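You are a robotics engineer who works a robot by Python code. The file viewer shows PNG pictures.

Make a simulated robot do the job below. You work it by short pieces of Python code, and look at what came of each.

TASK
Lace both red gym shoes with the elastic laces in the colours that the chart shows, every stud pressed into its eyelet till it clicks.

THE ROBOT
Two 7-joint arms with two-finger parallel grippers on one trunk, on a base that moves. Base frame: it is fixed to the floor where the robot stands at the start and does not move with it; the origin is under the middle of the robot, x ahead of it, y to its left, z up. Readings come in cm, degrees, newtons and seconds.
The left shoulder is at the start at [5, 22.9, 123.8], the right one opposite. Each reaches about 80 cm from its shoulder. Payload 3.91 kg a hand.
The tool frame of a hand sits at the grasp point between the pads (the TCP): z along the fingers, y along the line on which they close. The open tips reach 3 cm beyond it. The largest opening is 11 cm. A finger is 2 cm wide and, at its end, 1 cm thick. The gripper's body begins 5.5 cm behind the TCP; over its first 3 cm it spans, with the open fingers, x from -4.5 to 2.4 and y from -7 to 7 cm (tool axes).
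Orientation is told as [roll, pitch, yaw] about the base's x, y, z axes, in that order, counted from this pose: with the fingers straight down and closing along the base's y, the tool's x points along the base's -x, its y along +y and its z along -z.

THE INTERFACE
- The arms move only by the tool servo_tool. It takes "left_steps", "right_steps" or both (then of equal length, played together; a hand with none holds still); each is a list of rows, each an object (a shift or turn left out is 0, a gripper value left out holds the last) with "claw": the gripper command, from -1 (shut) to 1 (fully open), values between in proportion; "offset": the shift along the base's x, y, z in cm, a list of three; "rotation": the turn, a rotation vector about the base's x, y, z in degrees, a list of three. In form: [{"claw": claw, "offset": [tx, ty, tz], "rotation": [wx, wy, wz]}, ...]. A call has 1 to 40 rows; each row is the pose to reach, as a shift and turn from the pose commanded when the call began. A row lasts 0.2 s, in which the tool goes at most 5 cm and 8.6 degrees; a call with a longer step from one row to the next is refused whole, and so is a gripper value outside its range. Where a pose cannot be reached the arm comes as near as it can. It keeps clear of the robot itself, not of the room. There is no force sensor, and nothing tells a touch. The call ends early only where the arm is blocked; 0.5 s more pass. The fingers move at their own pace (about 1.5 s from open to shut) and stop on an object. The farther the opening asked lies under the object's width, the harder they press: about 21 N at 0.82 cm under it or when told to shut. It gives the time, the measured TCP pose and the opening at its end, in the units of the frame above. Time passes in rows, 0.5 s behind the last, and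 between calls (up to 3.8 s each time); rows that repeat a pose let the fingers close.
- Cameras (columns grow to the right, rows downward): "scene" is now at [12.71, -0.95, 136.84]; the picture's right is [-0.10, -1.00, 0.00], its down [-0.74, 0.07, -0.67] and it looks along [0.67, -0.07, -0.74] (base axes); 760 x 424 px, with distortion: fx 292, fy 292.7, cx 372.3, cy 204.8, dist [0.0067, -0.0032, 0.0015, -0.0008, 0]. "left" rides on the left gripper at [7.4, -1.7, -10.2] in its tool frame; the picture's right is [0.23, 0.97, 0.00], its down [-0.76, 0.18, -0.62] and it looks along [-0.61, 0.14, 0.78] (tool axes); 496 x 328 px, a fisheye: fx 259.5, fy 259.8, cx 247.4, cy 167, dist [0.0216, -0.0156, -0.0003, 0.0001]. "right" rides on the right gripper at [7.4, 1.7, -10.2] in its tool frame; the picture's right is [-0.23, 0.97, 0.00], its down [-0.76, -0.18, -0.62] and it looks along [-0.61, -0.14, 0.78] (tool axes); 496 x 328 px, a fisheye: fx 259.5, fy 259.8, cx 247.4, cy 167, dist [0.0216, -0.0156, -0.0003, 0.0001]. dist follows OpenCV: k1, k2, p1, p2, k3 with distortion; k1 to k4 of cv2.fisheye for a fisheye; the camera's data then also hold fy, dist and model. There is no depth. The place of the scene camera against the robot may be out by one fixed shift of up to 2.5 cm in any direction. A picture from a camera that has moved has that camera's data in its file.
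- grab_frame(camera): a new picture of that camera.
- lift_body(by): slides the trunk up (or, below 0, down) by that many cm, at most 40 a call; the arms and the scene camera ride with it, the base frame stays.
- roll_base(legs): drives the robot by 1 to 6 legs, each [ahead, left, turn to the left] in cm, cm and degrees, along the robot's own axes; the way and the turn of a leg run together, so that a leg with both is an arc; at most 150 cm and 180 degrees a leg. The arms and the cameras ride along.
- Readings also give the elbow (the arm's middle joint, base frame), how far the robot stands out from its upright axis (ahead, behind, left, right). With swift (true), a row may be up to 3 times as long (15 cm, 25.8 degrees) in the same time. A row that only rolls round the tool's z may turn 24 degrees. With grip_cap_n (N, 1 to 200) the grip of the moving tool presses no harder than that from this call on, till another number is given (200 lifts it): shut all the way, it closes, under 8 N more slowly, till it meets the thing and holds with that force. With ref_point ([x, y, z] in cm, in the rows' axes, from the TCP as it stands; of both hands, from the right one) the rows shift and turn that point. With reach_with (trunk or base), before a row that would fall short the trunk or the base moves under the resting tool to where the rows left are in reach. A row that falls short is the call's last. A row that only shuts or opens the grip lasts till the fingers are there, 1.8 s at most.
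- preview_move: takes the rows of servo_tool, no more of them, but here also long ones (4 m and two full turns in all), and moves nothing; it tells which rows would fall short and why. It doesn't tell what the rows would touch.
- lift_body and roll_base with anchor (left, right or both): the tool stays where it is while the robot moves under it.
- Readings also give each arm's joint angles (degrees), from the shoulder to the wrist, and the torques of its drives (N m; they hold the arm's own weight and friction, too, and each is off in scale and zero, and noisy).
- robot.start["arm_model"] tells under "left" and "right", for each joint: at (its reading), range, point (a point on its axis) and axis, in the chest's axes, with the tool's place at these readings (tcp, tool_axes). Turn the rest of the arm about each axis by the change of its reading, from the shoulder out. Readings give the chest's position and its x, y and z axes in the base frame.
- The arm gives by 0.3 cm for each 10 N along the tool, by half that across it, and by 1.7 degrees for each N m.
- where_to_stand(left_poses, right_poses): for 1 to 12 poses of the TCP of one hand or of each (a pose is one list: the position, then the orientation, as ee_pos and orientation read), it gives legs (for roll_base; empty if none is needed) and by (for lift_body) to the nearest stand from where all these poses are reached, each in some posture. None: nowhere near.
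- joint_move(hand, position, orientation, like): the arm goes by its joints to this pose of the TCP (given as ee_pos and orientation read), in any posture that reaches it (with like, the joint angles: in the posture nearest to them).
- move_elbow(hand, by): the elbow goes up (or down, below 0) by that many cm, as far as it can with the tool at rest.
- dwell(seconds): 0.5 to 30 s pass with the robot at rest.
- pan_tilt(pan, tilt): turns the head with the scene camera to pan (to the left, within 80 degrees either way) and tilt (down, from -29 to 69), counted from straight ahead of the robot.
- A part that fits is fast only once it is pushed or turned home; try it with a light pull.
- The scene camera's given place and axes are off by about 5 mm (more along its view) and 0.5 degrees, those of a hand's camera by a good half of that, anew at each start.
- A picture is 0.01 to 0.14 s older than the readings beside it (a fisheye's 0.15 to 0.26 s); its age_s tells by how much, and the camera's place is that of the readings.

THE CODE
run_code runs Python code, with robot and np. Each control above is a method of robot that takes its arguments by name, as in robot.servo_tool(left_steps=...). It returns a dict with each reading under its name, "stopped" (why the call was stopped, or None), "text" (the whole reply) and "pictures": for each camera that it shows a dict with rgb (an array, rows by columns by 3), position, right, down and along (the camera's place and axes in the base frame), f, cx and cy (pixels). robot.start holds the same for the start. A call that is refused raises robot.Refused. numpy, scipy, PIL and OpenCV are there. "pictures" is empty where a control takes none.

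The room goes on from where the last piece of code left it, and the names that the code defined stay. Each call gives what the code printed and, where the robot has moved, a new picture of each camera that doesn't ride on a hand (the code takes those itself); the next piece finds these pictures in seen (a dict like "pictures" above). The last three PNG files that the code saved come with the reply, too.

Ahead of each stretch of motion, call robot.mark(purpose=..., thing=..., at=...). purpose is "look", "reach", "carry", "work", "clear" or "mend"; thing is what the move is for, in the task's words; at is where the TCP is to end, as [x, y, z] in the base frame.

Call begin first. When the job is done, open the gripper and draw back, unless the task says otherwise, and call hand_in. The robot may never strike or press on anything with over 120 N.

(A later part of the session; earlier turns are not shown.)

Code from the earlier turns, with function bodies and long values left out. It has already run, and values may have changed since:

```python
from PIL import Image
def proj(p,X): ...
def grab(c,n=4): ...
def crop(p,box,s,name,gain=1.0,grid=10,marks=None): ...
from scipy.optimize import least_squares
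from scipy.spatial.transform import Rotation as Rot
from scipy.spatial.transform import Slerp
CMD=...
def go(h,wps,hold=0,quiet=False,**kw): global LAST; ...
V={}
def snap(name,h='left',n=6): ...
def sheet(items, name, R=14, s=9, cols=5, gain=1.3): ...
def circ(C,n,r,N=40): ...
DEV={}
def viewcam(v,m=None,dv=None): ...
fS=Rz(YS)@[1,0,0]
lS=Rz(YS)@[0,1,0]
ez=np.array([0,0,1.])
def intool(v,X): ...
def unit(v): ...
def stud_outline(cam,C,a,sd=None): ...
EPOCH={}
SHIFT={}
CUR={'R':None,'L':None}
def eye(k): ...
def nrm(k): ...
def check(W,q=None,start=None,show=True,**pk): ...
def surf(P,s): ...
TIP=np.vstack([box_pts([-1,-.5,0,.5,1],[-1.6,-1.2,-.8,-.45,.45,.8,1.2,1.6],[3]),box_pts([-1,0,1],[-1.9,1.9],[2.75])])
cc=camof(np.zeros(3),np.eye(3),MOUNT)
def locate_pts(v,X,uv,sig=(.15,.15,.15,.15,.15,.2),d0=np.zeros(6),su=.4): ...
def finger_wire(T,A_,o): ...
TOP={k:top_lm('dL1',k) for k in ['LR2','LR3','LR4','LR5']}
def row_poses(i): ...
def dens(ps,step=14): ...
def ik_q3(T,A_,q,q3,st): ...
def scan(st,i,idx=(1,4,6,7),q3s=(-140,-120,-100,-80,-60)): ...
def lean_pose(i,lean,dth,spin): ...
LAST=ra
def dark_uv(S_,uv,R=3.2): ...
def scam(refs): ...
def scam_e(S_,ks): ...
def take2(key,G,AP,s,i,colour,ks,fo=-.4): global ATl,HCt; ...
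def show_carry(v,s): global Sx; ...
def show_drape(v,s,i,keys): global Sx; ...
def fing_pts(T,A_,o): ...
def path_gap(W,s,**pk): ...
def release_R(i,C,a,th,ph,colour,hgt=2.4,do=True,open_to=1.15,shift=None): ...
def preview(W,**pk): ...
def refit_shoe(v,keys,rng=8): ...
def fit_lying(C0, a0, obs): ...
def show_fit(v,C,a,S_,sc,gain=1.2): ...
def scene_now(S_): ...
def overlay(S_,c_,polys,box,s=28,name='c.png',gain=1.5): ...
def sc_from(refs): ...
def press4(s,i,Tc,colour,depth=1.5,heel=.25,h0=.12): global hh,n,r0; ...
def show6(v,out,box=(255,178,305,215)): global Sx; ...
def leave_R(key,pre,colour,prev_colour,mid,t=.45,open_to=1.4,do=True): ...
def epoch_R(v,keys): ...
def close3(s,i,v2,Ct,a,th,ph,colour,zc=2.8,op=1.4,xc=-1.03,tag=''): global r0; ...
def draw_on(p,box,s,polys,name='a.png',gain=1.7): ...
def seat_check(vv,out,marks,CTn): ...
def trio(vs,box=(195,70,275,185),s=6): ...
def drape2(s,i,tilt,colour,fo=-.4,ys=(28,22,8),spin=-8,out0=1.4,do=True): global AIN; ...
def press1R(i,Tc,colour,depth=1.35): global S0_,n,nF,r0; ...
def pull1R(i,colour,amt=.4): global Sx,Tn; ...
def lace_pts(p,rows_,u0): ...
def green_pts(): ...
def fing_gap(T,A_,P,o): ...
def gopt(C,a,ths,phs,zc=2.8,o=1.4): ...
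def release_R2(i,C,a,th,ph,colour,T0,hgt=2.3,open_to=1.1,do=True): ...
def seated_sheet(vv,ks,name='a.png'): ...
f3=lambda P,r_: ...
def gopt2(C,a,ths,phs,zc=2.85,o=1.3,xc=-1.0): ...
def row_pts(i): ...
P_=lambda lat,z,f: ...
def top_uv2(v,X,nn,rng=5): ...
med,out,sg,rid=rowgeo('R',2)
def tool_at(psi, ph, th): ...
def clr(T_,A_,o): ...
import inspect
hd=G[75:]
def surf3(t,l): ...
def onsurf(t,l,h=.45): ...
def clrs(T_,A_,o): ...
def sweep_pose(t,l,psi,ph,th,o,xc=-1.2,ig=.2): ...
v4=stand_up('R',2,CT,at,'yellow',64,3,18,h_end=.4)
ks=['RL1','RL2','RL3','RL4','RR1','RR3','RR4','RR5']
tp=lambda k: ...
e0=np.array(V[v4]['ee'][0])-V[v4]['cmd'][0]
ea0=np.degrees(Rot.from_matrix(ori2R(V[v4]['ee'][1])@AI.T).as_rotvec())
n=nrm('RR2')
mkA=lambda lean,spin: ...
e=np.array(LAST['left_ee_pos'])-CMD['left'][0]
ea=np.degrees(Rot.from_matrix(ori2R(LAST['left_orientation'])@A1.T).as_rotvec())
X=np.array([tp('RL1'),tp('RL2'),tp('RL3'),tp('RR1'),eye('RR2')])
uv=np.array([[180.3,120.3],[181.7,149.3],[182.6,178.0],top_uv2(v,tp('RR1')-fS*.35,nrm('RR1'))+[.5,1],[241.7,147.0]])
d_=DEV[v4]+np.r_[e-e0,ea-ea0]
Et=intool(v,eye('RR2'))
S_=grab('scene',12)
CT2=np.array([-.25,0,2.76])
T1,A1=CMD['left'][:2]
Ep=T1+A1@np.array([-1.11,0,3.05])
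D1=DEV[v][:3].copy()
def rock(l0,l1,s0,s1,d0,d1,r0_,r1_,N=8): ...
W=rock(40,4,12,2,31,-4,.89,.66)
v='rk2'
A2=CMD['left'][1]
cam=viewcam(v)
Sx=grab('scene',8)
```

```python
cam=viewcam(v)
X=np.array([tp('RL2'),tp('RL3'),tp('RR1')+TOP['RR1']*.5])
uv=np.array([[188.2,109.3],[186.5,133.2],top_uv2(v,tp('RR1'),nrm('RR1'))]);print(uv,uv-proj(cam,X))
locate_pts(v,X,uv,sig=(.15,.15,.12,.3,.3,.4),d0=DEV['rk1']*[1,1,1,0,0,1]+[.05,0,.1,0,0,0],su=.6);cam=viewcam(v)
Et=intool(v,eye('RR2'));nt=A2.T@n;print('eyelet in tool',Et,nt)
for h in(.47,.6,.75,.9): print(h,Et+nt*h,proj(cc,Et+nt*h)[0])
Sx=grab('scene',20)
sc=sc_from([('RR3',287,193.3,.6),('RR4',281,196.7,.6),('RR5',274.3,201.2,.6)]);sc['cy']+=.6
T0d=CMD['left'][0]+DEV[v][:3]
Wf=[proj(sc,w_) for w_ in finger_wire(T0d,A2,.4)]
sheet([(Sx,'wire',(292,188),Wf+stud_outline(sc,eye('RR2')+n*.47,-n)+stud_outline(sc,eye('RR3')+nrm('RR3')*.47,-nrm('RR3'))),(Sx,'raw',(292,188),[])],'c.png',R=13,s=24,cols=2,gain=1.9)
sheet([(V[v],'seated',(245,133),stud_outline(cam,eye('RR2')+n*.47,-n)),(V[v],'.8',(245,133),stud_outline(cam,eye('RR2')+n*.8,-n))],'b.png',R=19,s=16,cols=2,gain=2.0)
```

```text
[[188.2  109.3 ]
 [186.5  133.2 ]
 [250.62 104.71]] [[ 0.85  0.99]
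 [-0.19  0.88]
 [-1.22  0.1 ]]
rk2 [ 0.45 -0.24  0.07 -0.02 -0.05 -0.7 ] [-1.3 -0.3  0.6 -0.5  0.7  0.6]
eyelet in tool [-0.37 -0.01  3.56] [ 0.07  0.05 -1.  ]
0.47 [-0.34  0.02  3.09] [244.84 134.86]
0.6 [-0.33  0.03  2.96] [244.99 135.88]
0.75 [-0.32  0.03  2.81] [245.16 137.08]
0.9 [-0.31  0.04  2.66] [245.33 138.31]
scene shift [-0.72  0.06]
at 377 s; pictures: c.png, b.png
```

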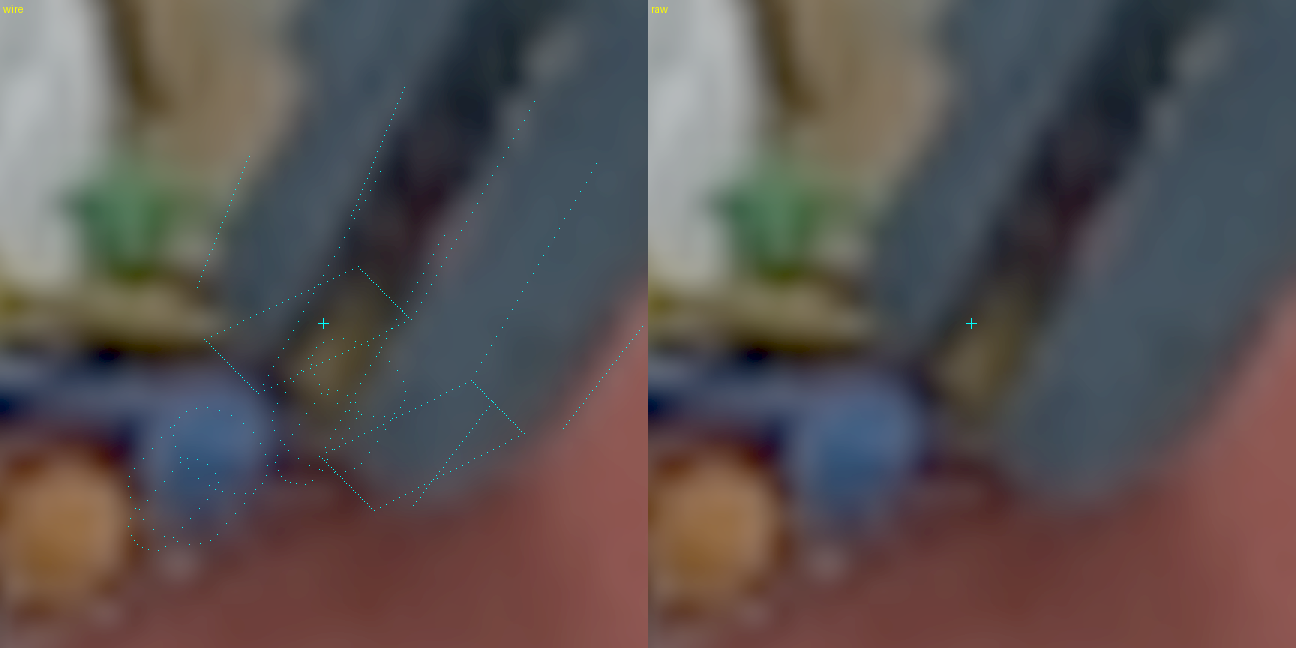

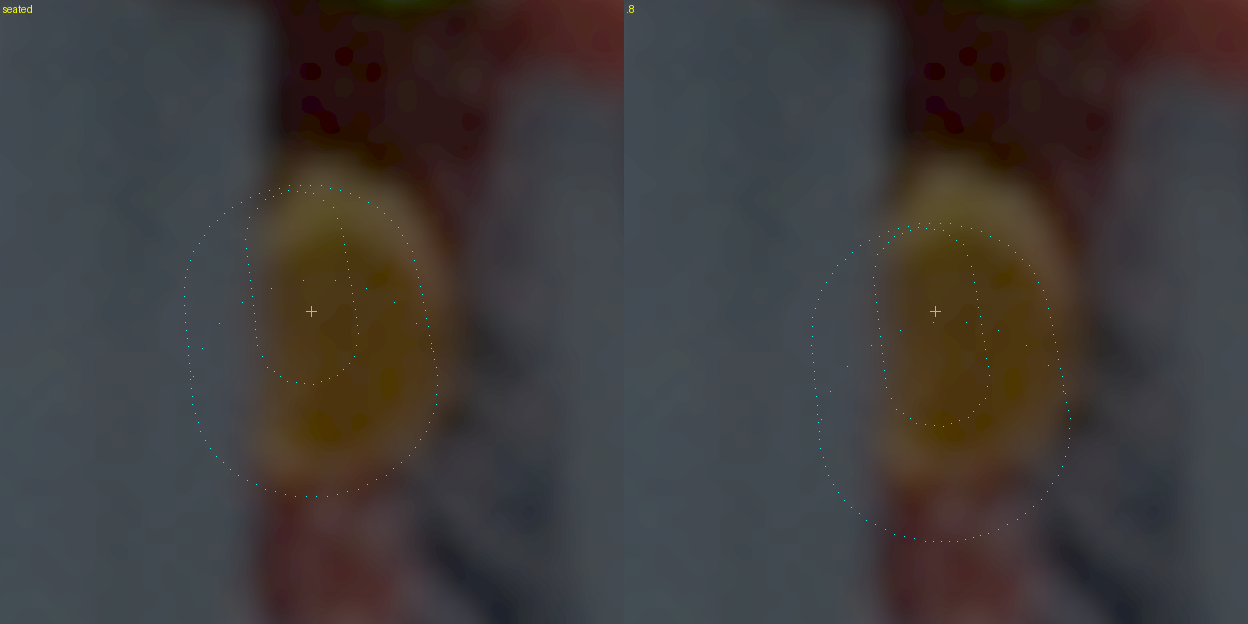

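```python
T2_,A2=CMD['left'][0].copy(),CMD['left'][1].copy();hh=unit(-A2[:,0]+n*(A2[:,0]@n));AI=A2;CT=np.array([-.1,0,2.8]);r0=LAST;v4='rk2'
robot.mark(purpose='work',thing='yellow lace, second stud',at=(T2_-n*.8).tolist())
go('left',[(T2_+hh*.03,A2,0),(T2_-n*.25+hh*.07,A2,0),(T2_-n*.55+hh*.09,A2,0),(T2_-n*.8+hh*.1,A2,0)],hold=2,grip_cap_n=200)
show6('p2RR2','RR2',box=(262,172,312,209))
```

```text
t 377.8 rows 6 stop None pos [68.37, -5.41, 90.26] err [ 0.3  -0.33  0.5 ] [-0.37 -0.22 -0.51] open 0.81 q [100.1, 48.9, -116.5, 83.6, -99.9, 96.8, 28.8] chest z 112.54
F axial 7.0 heelward -2.2 side -0.1 open 0.81 travel -0.46 heelward 0.17 side 0.13
at 378 s; pictures: scene, c.png, a.png
```

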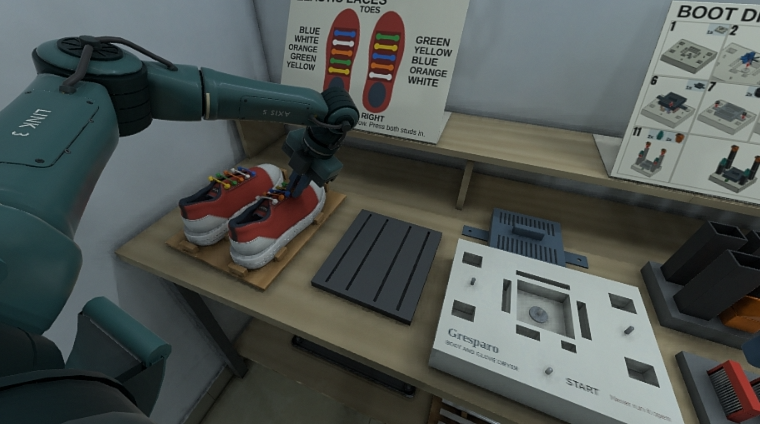

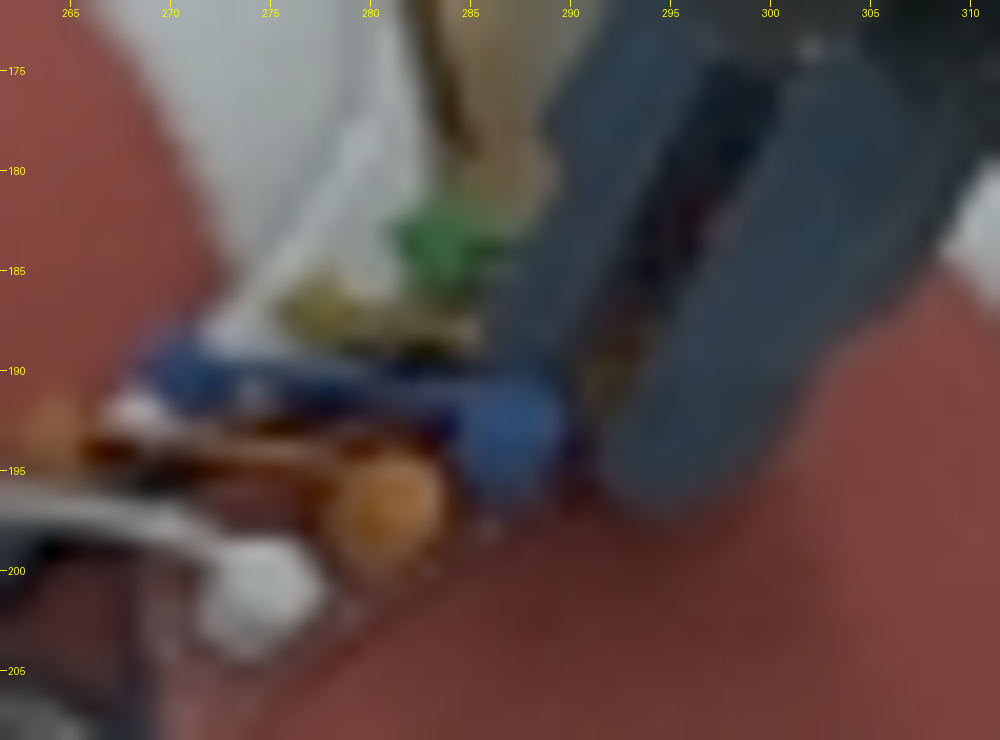

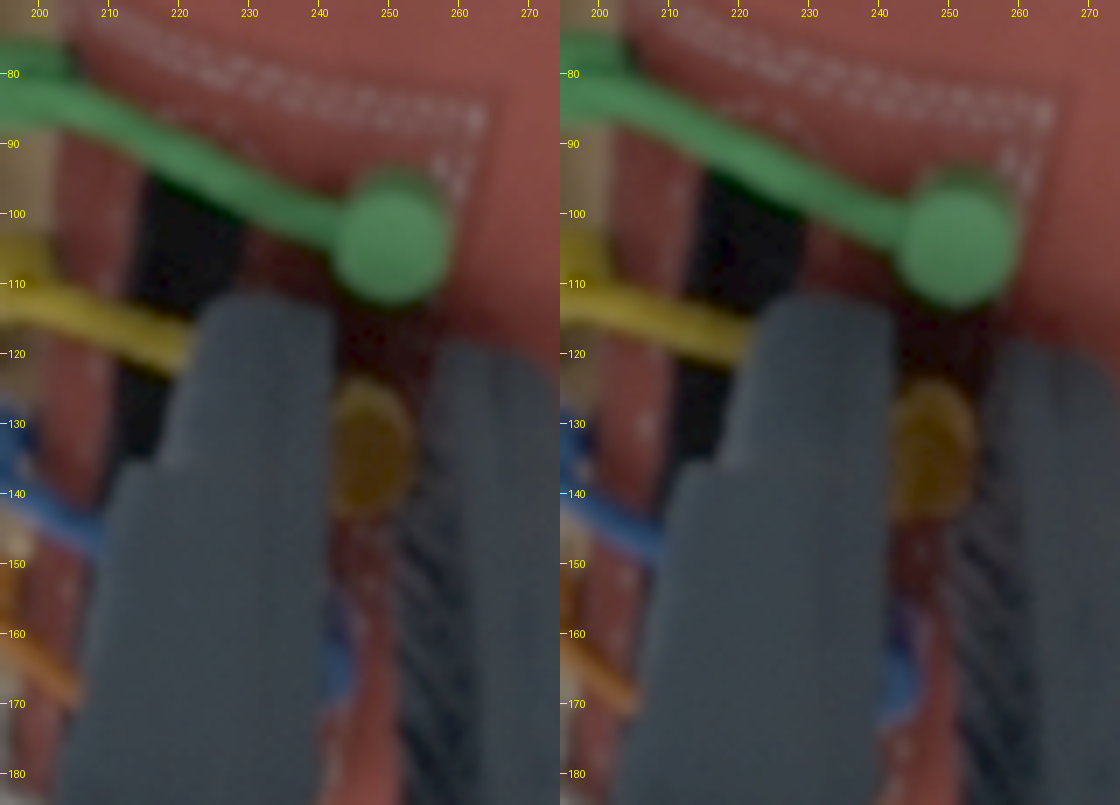

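```python
v='p2RR2';e=np.array(LAST['left_ee_pos'])-CMD['left'][0];e2=np.array(V['rk2']['ee'][0])-V['rk2']['cmd'][0]
DEV[v]=DEV['rk2']+np.r_[e-e2,0,0,0];cam=viewcam(v)
Et=intool(v,eye('RR2'));print('eyelet in tool',Et, 'deflection total',(e-e0)@n)
Sx=grab('scene',24)
sc=sc_from([('RR3',286.7,193.5,.6),('RR4',280.8,197,.6),('RR5',274.2,201.3,.6)])
T0d=CMD['left'][0]+DEV[v][:3]
sheet([(Sx,'seated model',(290,190),stud_outline(sc,eye('RR2')+n*.47,-n)+stud_outline(sc,eye('RR3')+nrm('RR3')*.47,-nrm('RR3'))+stud_outline(sc,eye('RR4')+nrm('RR4')*.47,-nrm('RR4'))),(Sx,'raw',(290,190),[])],'c.png',R=13,s=24,cols=2,gain=2.2)
sheet([(V[v],'seated',(248,120),stud_outline(cam,eye('RR2')+n*.47,-n)+stud_outline(cam,eye('RR1')+nrm('RR1')*.47,-nrm('RR1'))),(V['rk2'],'before',(248,120),[])],'b.png',R=30,s=10,cols=2,gain=2.0)
```

```text
eyelet in tool [-0.16 -0.14  3.11] deflection total 0.45989471821220773
scene shift [-1.03 -0.17]
at 378 s; pictures: c.png, b.png
```

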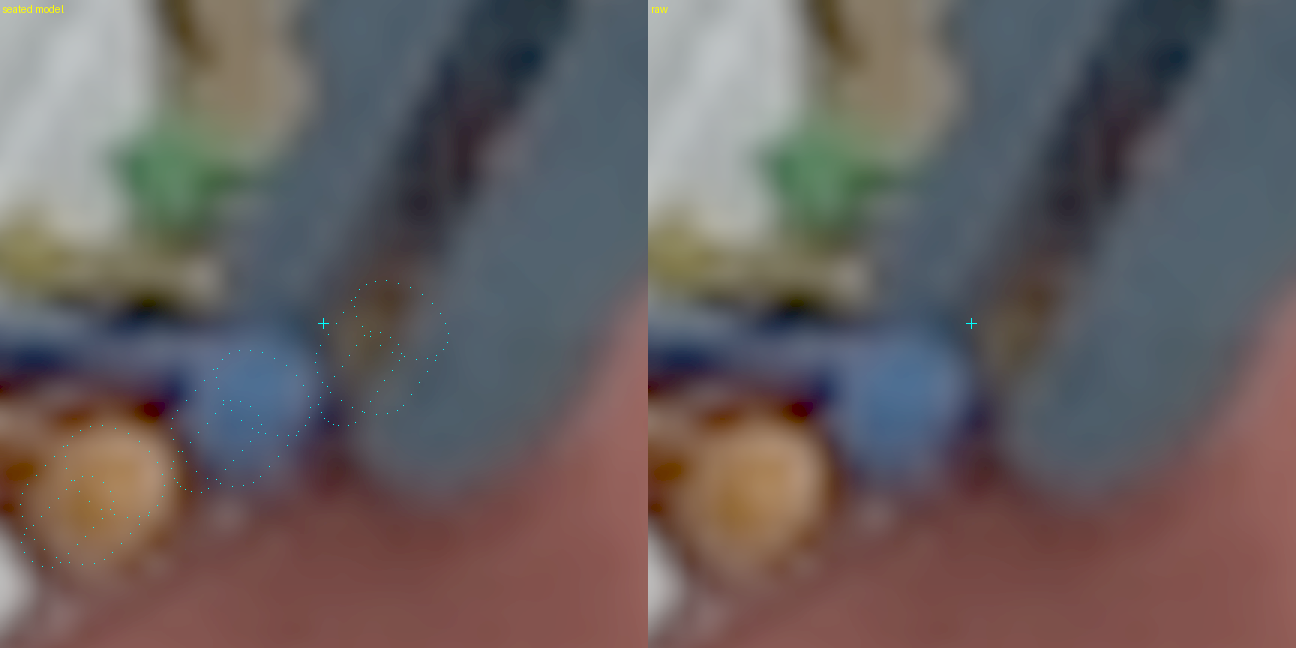

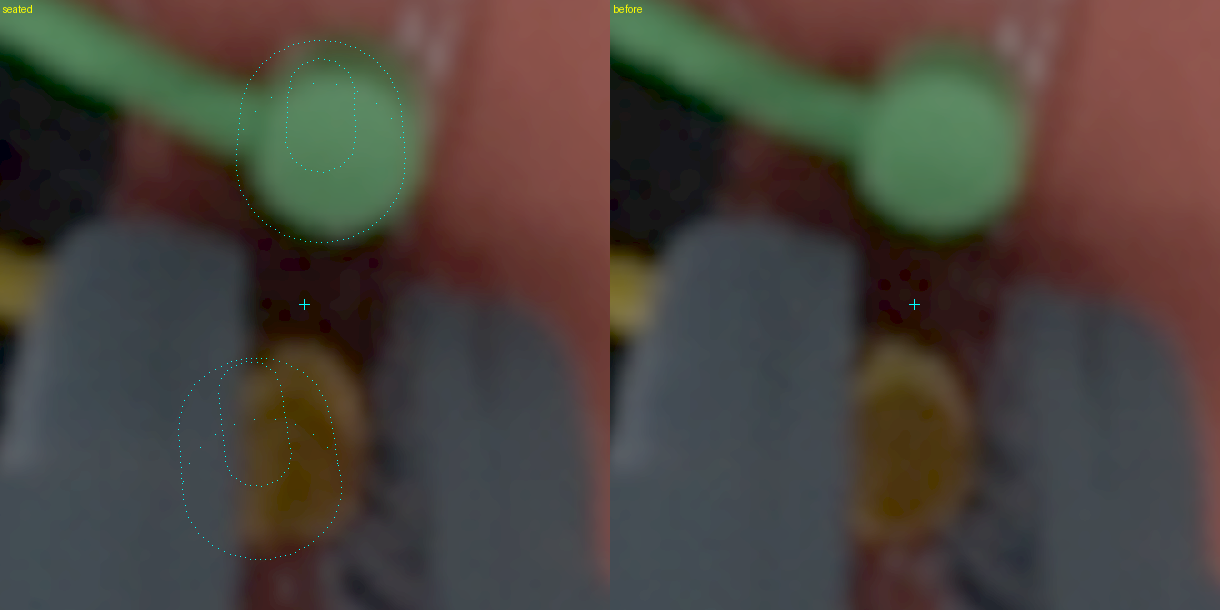

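```python
S0_=Sx
Tn=CMD['left'][0]+n*.47-hh*.05
robot.mark(purpose='work',thing='yellow lace, light pull',at=(Tn+n*.42).tolist())
go('left',[(Tn,AI,None,.3),(Tn+n*.42,AI,None)],hold=2)
v4='p2RR2';show6('uRR2','RR2',box=(262,172,312,209))
a_=crop(S0_,(262,172,312,209),13,'c.png',1.5,grid=5);b_=crop(Sx,(262,172,312,209),13,'c.png',1.5,grid=5);im=Image.new('RGB',(a_.width*2,a_.height));im.paste(a_,(0,0));im.paste(b_,(a_.width,0));im.save('c.png')
```

```text
t 378.7 rows 4 stop None pos [68.4, -5.52, 90.51] err [0.17 0.08 0.04] [-0.33  0.38 -0.19] open 0.81 q [100.1, 48.5, -116.4, 83.1, -99.4, 97.5, 28.6] chest z 112.5
F axial -7.1 heelward -3.3 side -2.5 open 0.81 travel -0.19 heelward 0.22 side 0.10
at 379 s; pictures: scene, a.png, c.png
```

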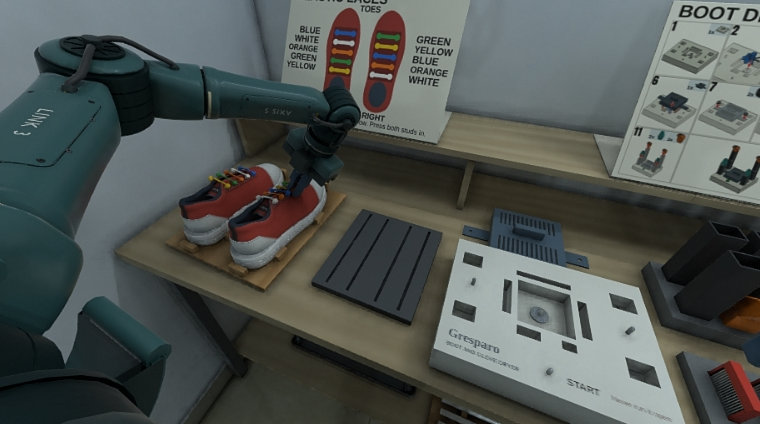

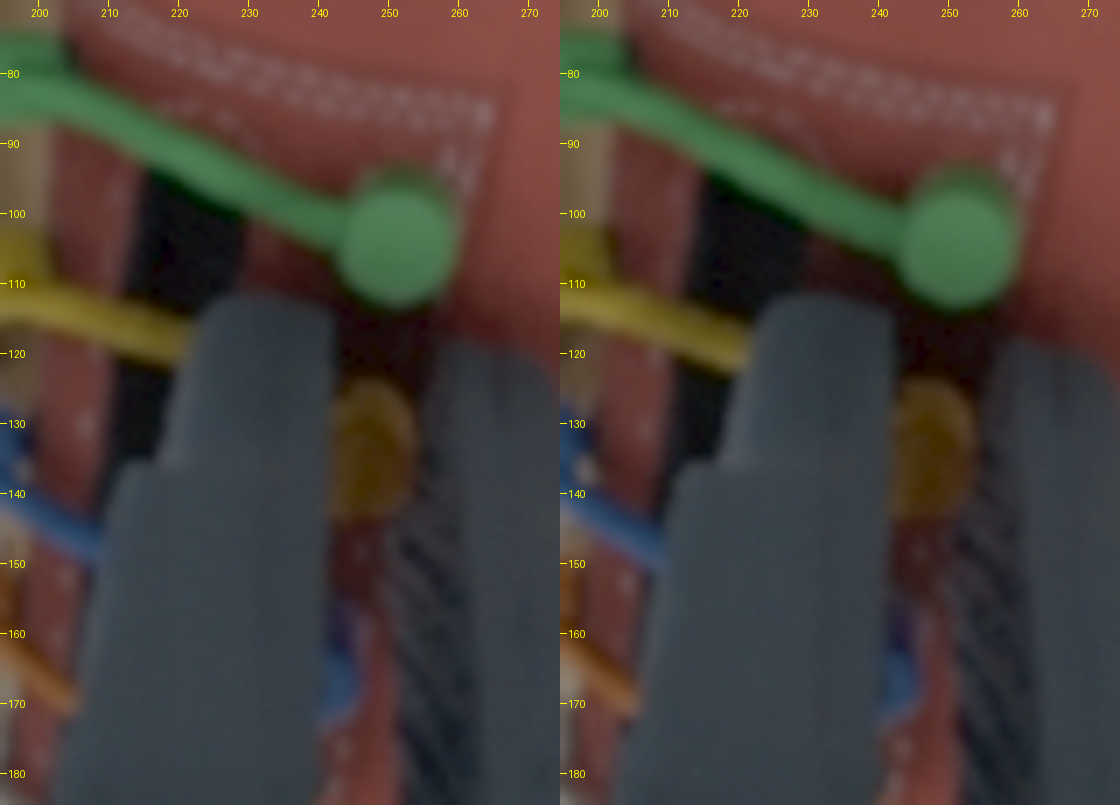

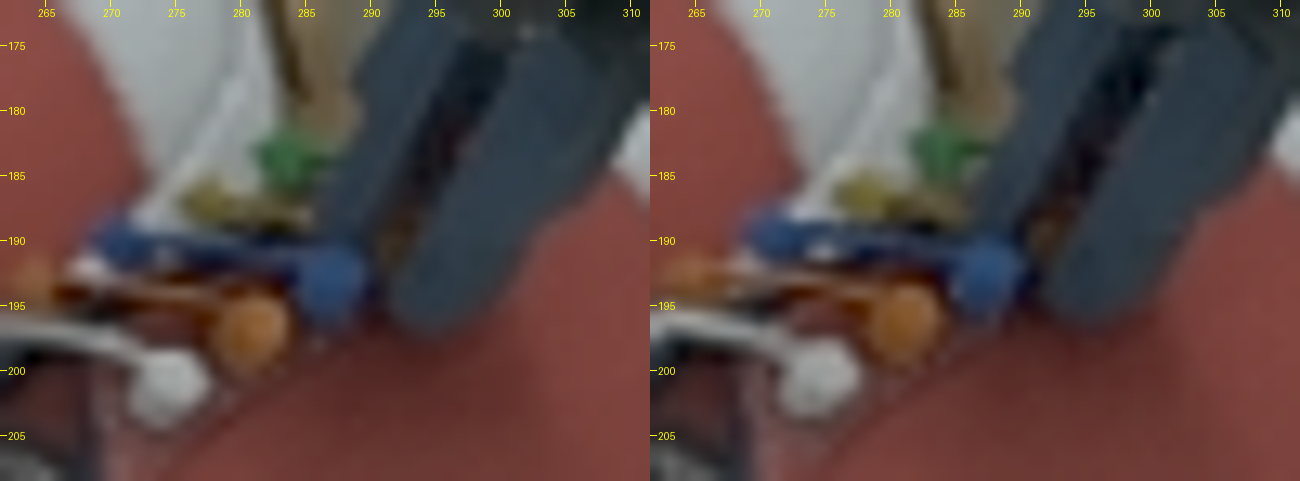

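```python
S0_=Sx
robot.mark(purpose='work',thing='yellow lace, light pull',at=(Tn+n*.7).tolist())
go('left',[(Tn+n*.7,AI,None)],hold=1)
v4='uRR2';show6('u2RR2','RR2',box=(262,172,312,209))
a_=crop(S0_,(262,172,312,209),13,'c.png',1.5,grid=5);b_=crop(Sx,(262,172,312,209),13,'c.png',1.5,grid=5);im=Image.new('RGB',(a_.width*2,a_.height));im.paste(a_,(0,0));im.paste(b_,(a_.width,0));im.save('c.png')
```

```text
t 379.2 rows 2 stop None pos [68.39, -5.66, 90.66] err [ 0.12  0.1  -0.03] [-0.33  0.38 -0.19] open 0.81 q [100.4, 48.3, -116.2, 83.0, -99.2, 97.9, 28.6] chest z 112.51
F axial -7.4 heelward -4.0 side -2.6 open 0.81 travel 0.01 heelward 0.25 side 0.15
at 379 s; pictures: scene, a.png, c.png
```

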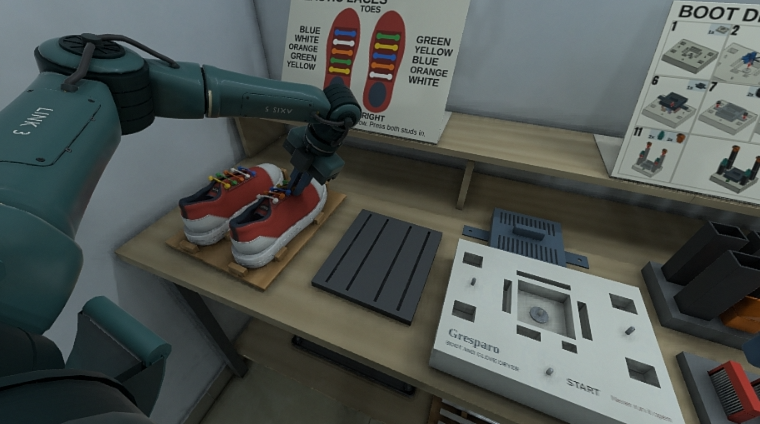

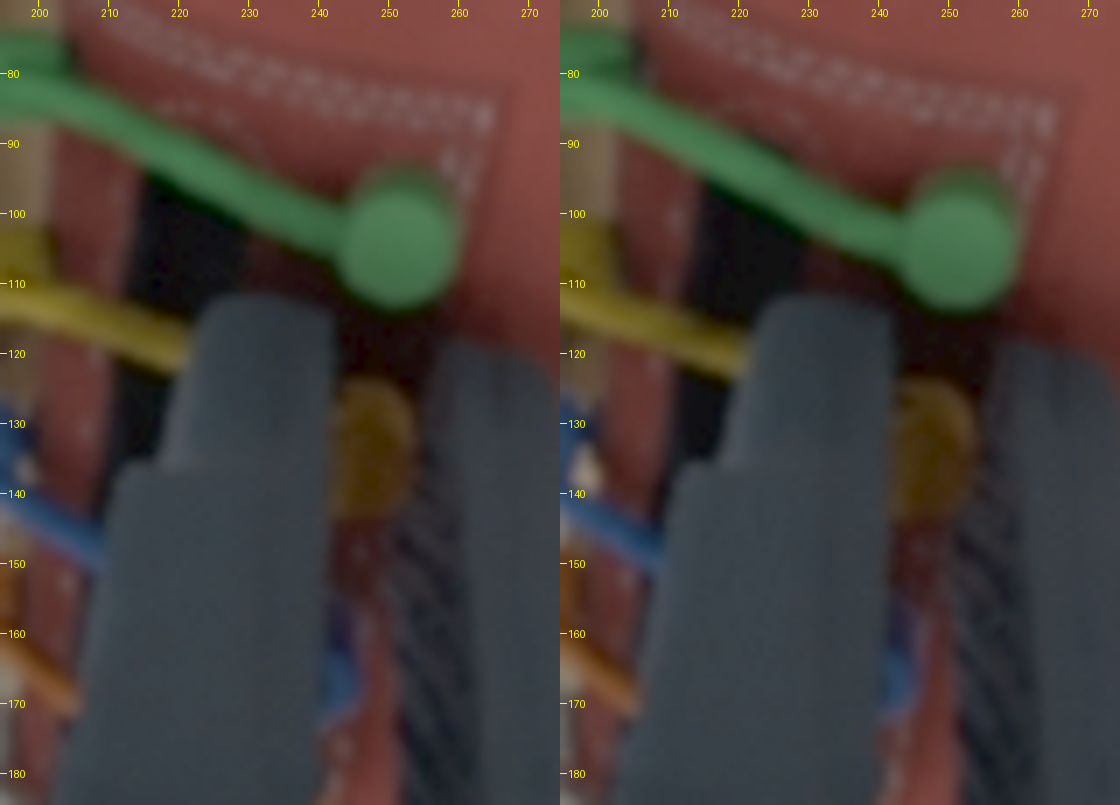

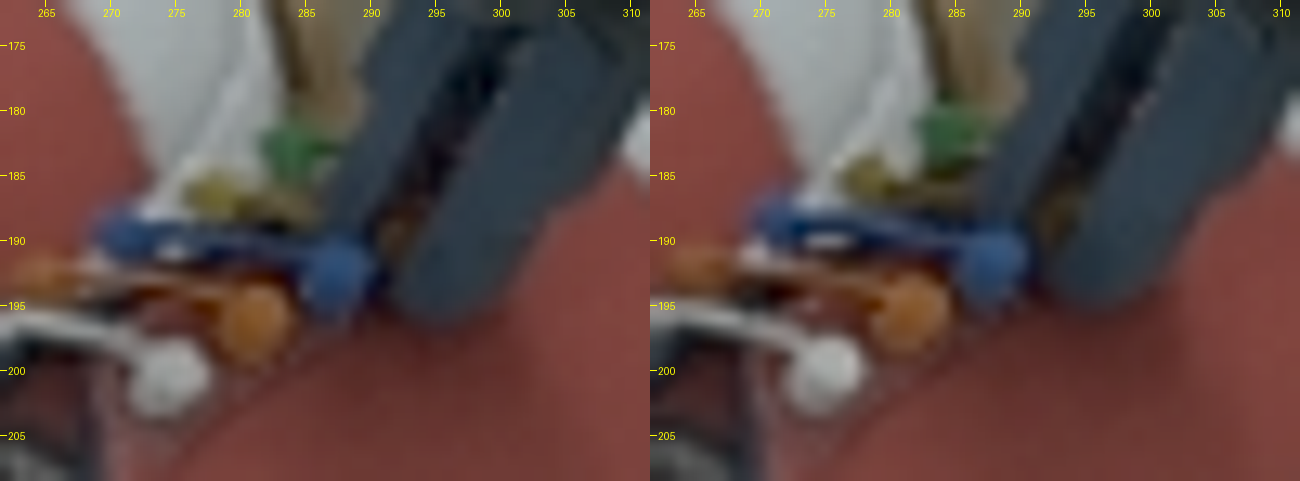

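```python
Af=tool_at(0,0,-8);mid=(eye('RL3')+eye('LR3'))/2
Tf=Tn+np.array([1.5,4.5,13.0])
sl=Slerp([0,1],Rot.from_matrix([AI,Af]))
W1=[(Tn+n*.08,AI,None),(Tn+n*.08,AI,None),(Tn+n*.08,AI,1.5)]
W2=[(Tn+n*1.9,AI,1.5),(Tn+n*2.3+ez*2.5,sl(.25).as_matrix(),4),(Tf,Af,11)]
check(W1+W2)
robot.mark(purpose='clear',thing='yellow lace',at=Tf.tolist())
go('left',W1+W2,hold=1)
v='fin';snap(v,n=10);EPOCH[v]=dict(CUR);DEV[v]=np.zeros(6)
Image.fromarray(V[v]['rgb']).resize((992,656),Image.BICUBIC).save('a.png')
Sx=grab('scene',16);crop(Sx,(195,155,315,220),10,'c.png',1.3,grid=10)
```

```text
8 {'wall': 23.4, 'shoe': 9.2, 'shelf': 9.9, 'box': 9.0, 'elbow': 16.3, 'ikerr': 0.0} [ 113.   62. -106.   80.  -88.   99.   18.]
t 381.7 rows 9 stop None pos [69.49, -0.9, 103.13] err [-0.19 -0.05  0.  ] [-0.07  0.21 -0.2 ] open 10.95 q [112.9, 62.6, -106.0, 80.1, -88.1, 98.9, 18.1] chest z 112.75
at 382 s; pictures: scene, a.png, c.png
```

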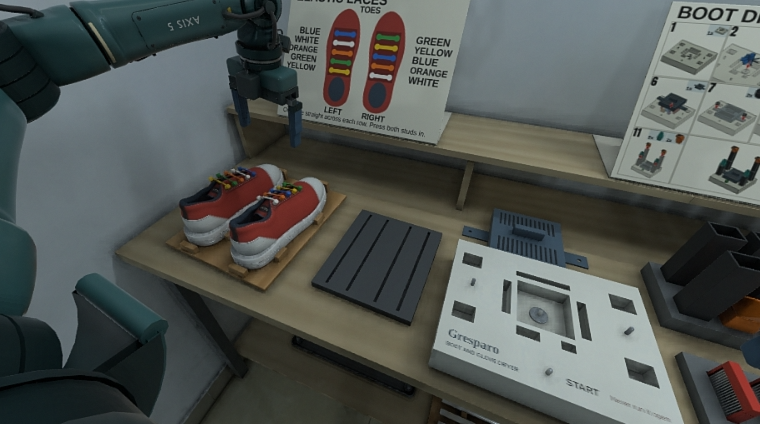

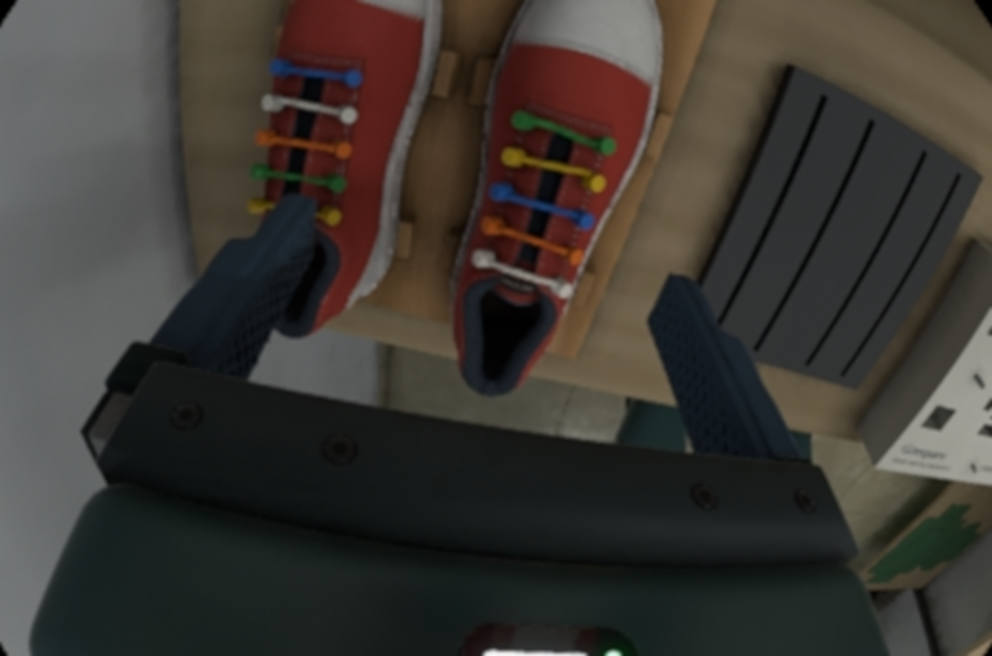

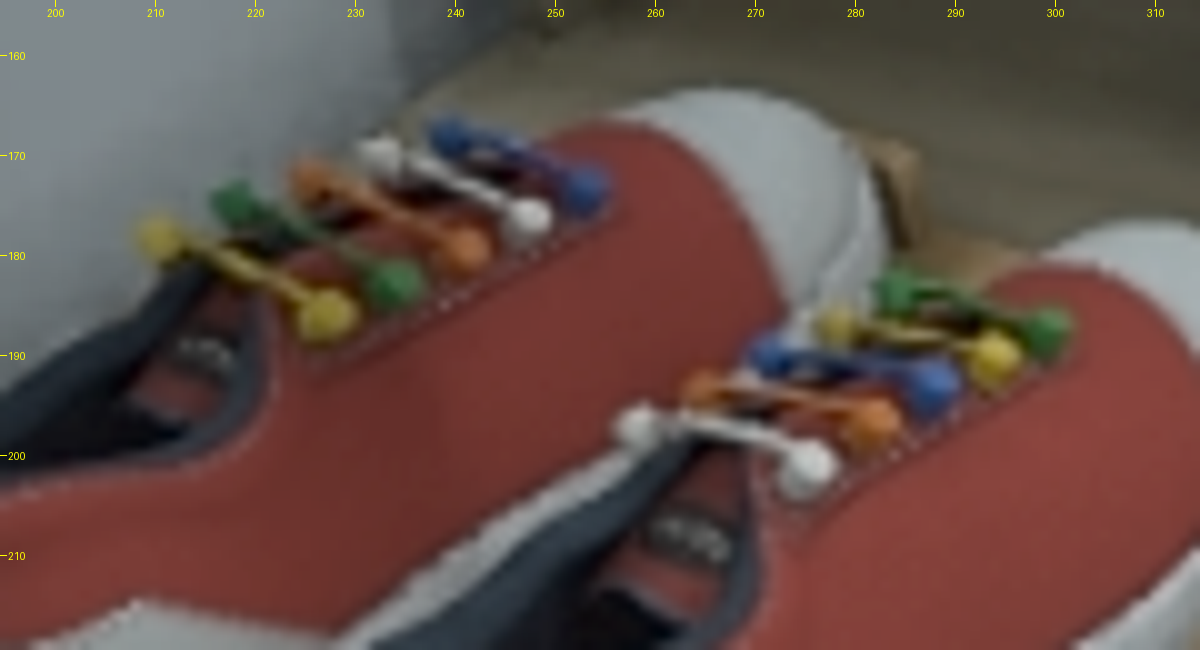

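```python
crop(V['fin'],(115,20,315,160),6,'a.png',1.4,grid=0)
crop(Sx,(280,0,480,140),5,'b.png',1.0,grid=0)
Image.fromarray(robot.start['pictures']['scene']['rgb']).save('c.png')
print(LAST['left_opening'],LAST['right_opening'],LAST['right_ee_pos'])
T0,A0=CMD['left'][:2]
tips=np.array([T0+A0@[x,y,3] for x in(-1,1) for y in(-6,6)]);P=np.array([eye(s+l+str(i)) for s in'LR' for l in'LR' for i in range(1,6)])
print('fingertips to nearest stud',np.linalg.norm(tips[:,None]-P[None],axis=2).min().round(1))
```

```text
10.95 11.0 [44.73, -71.04, 101.26]
fingertips to nearest stud 11.7
at 382 s; pictures: a.png, b.png, c.png
```

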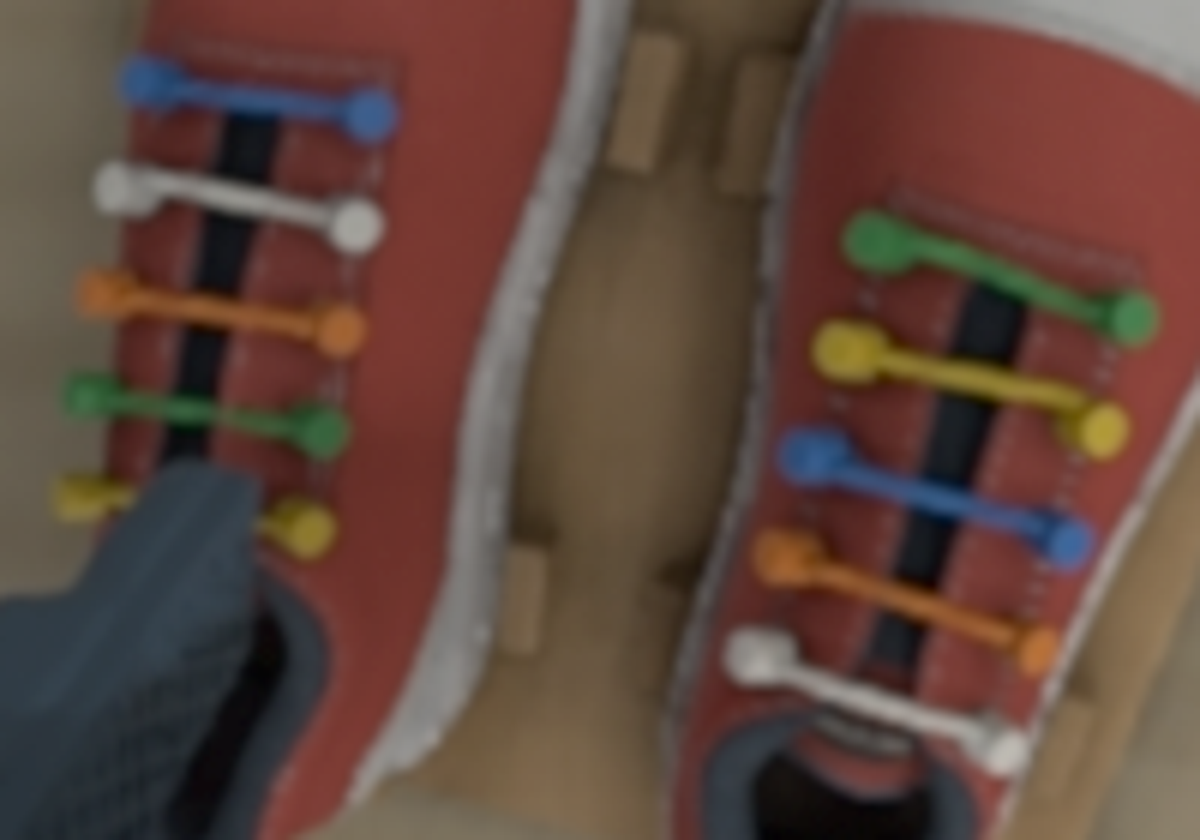

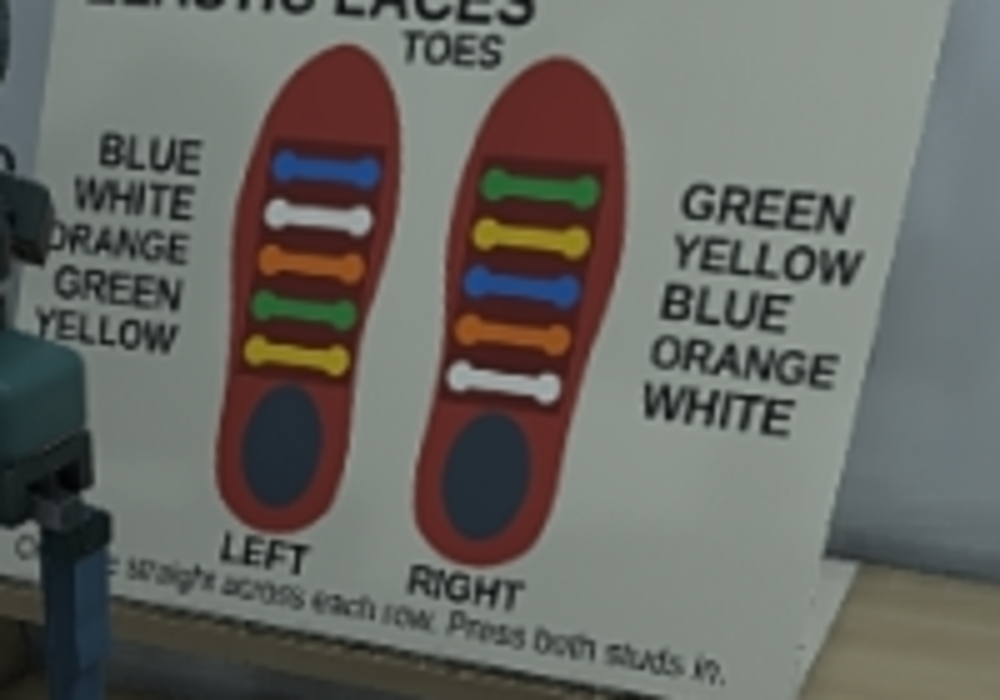

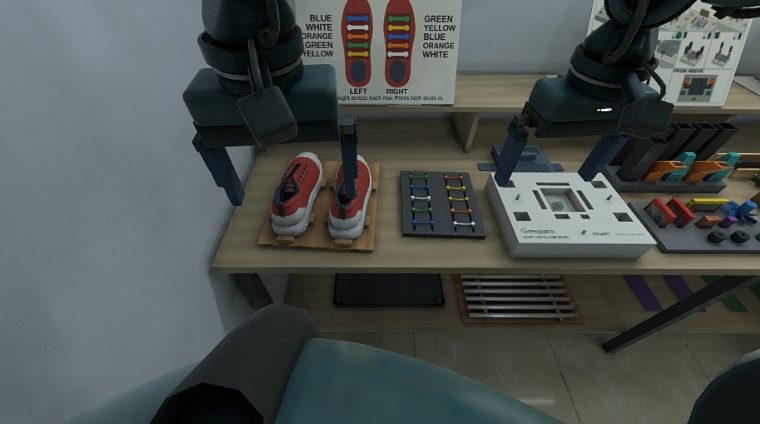

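Request:
hand_in()

```text
Handed in.
```

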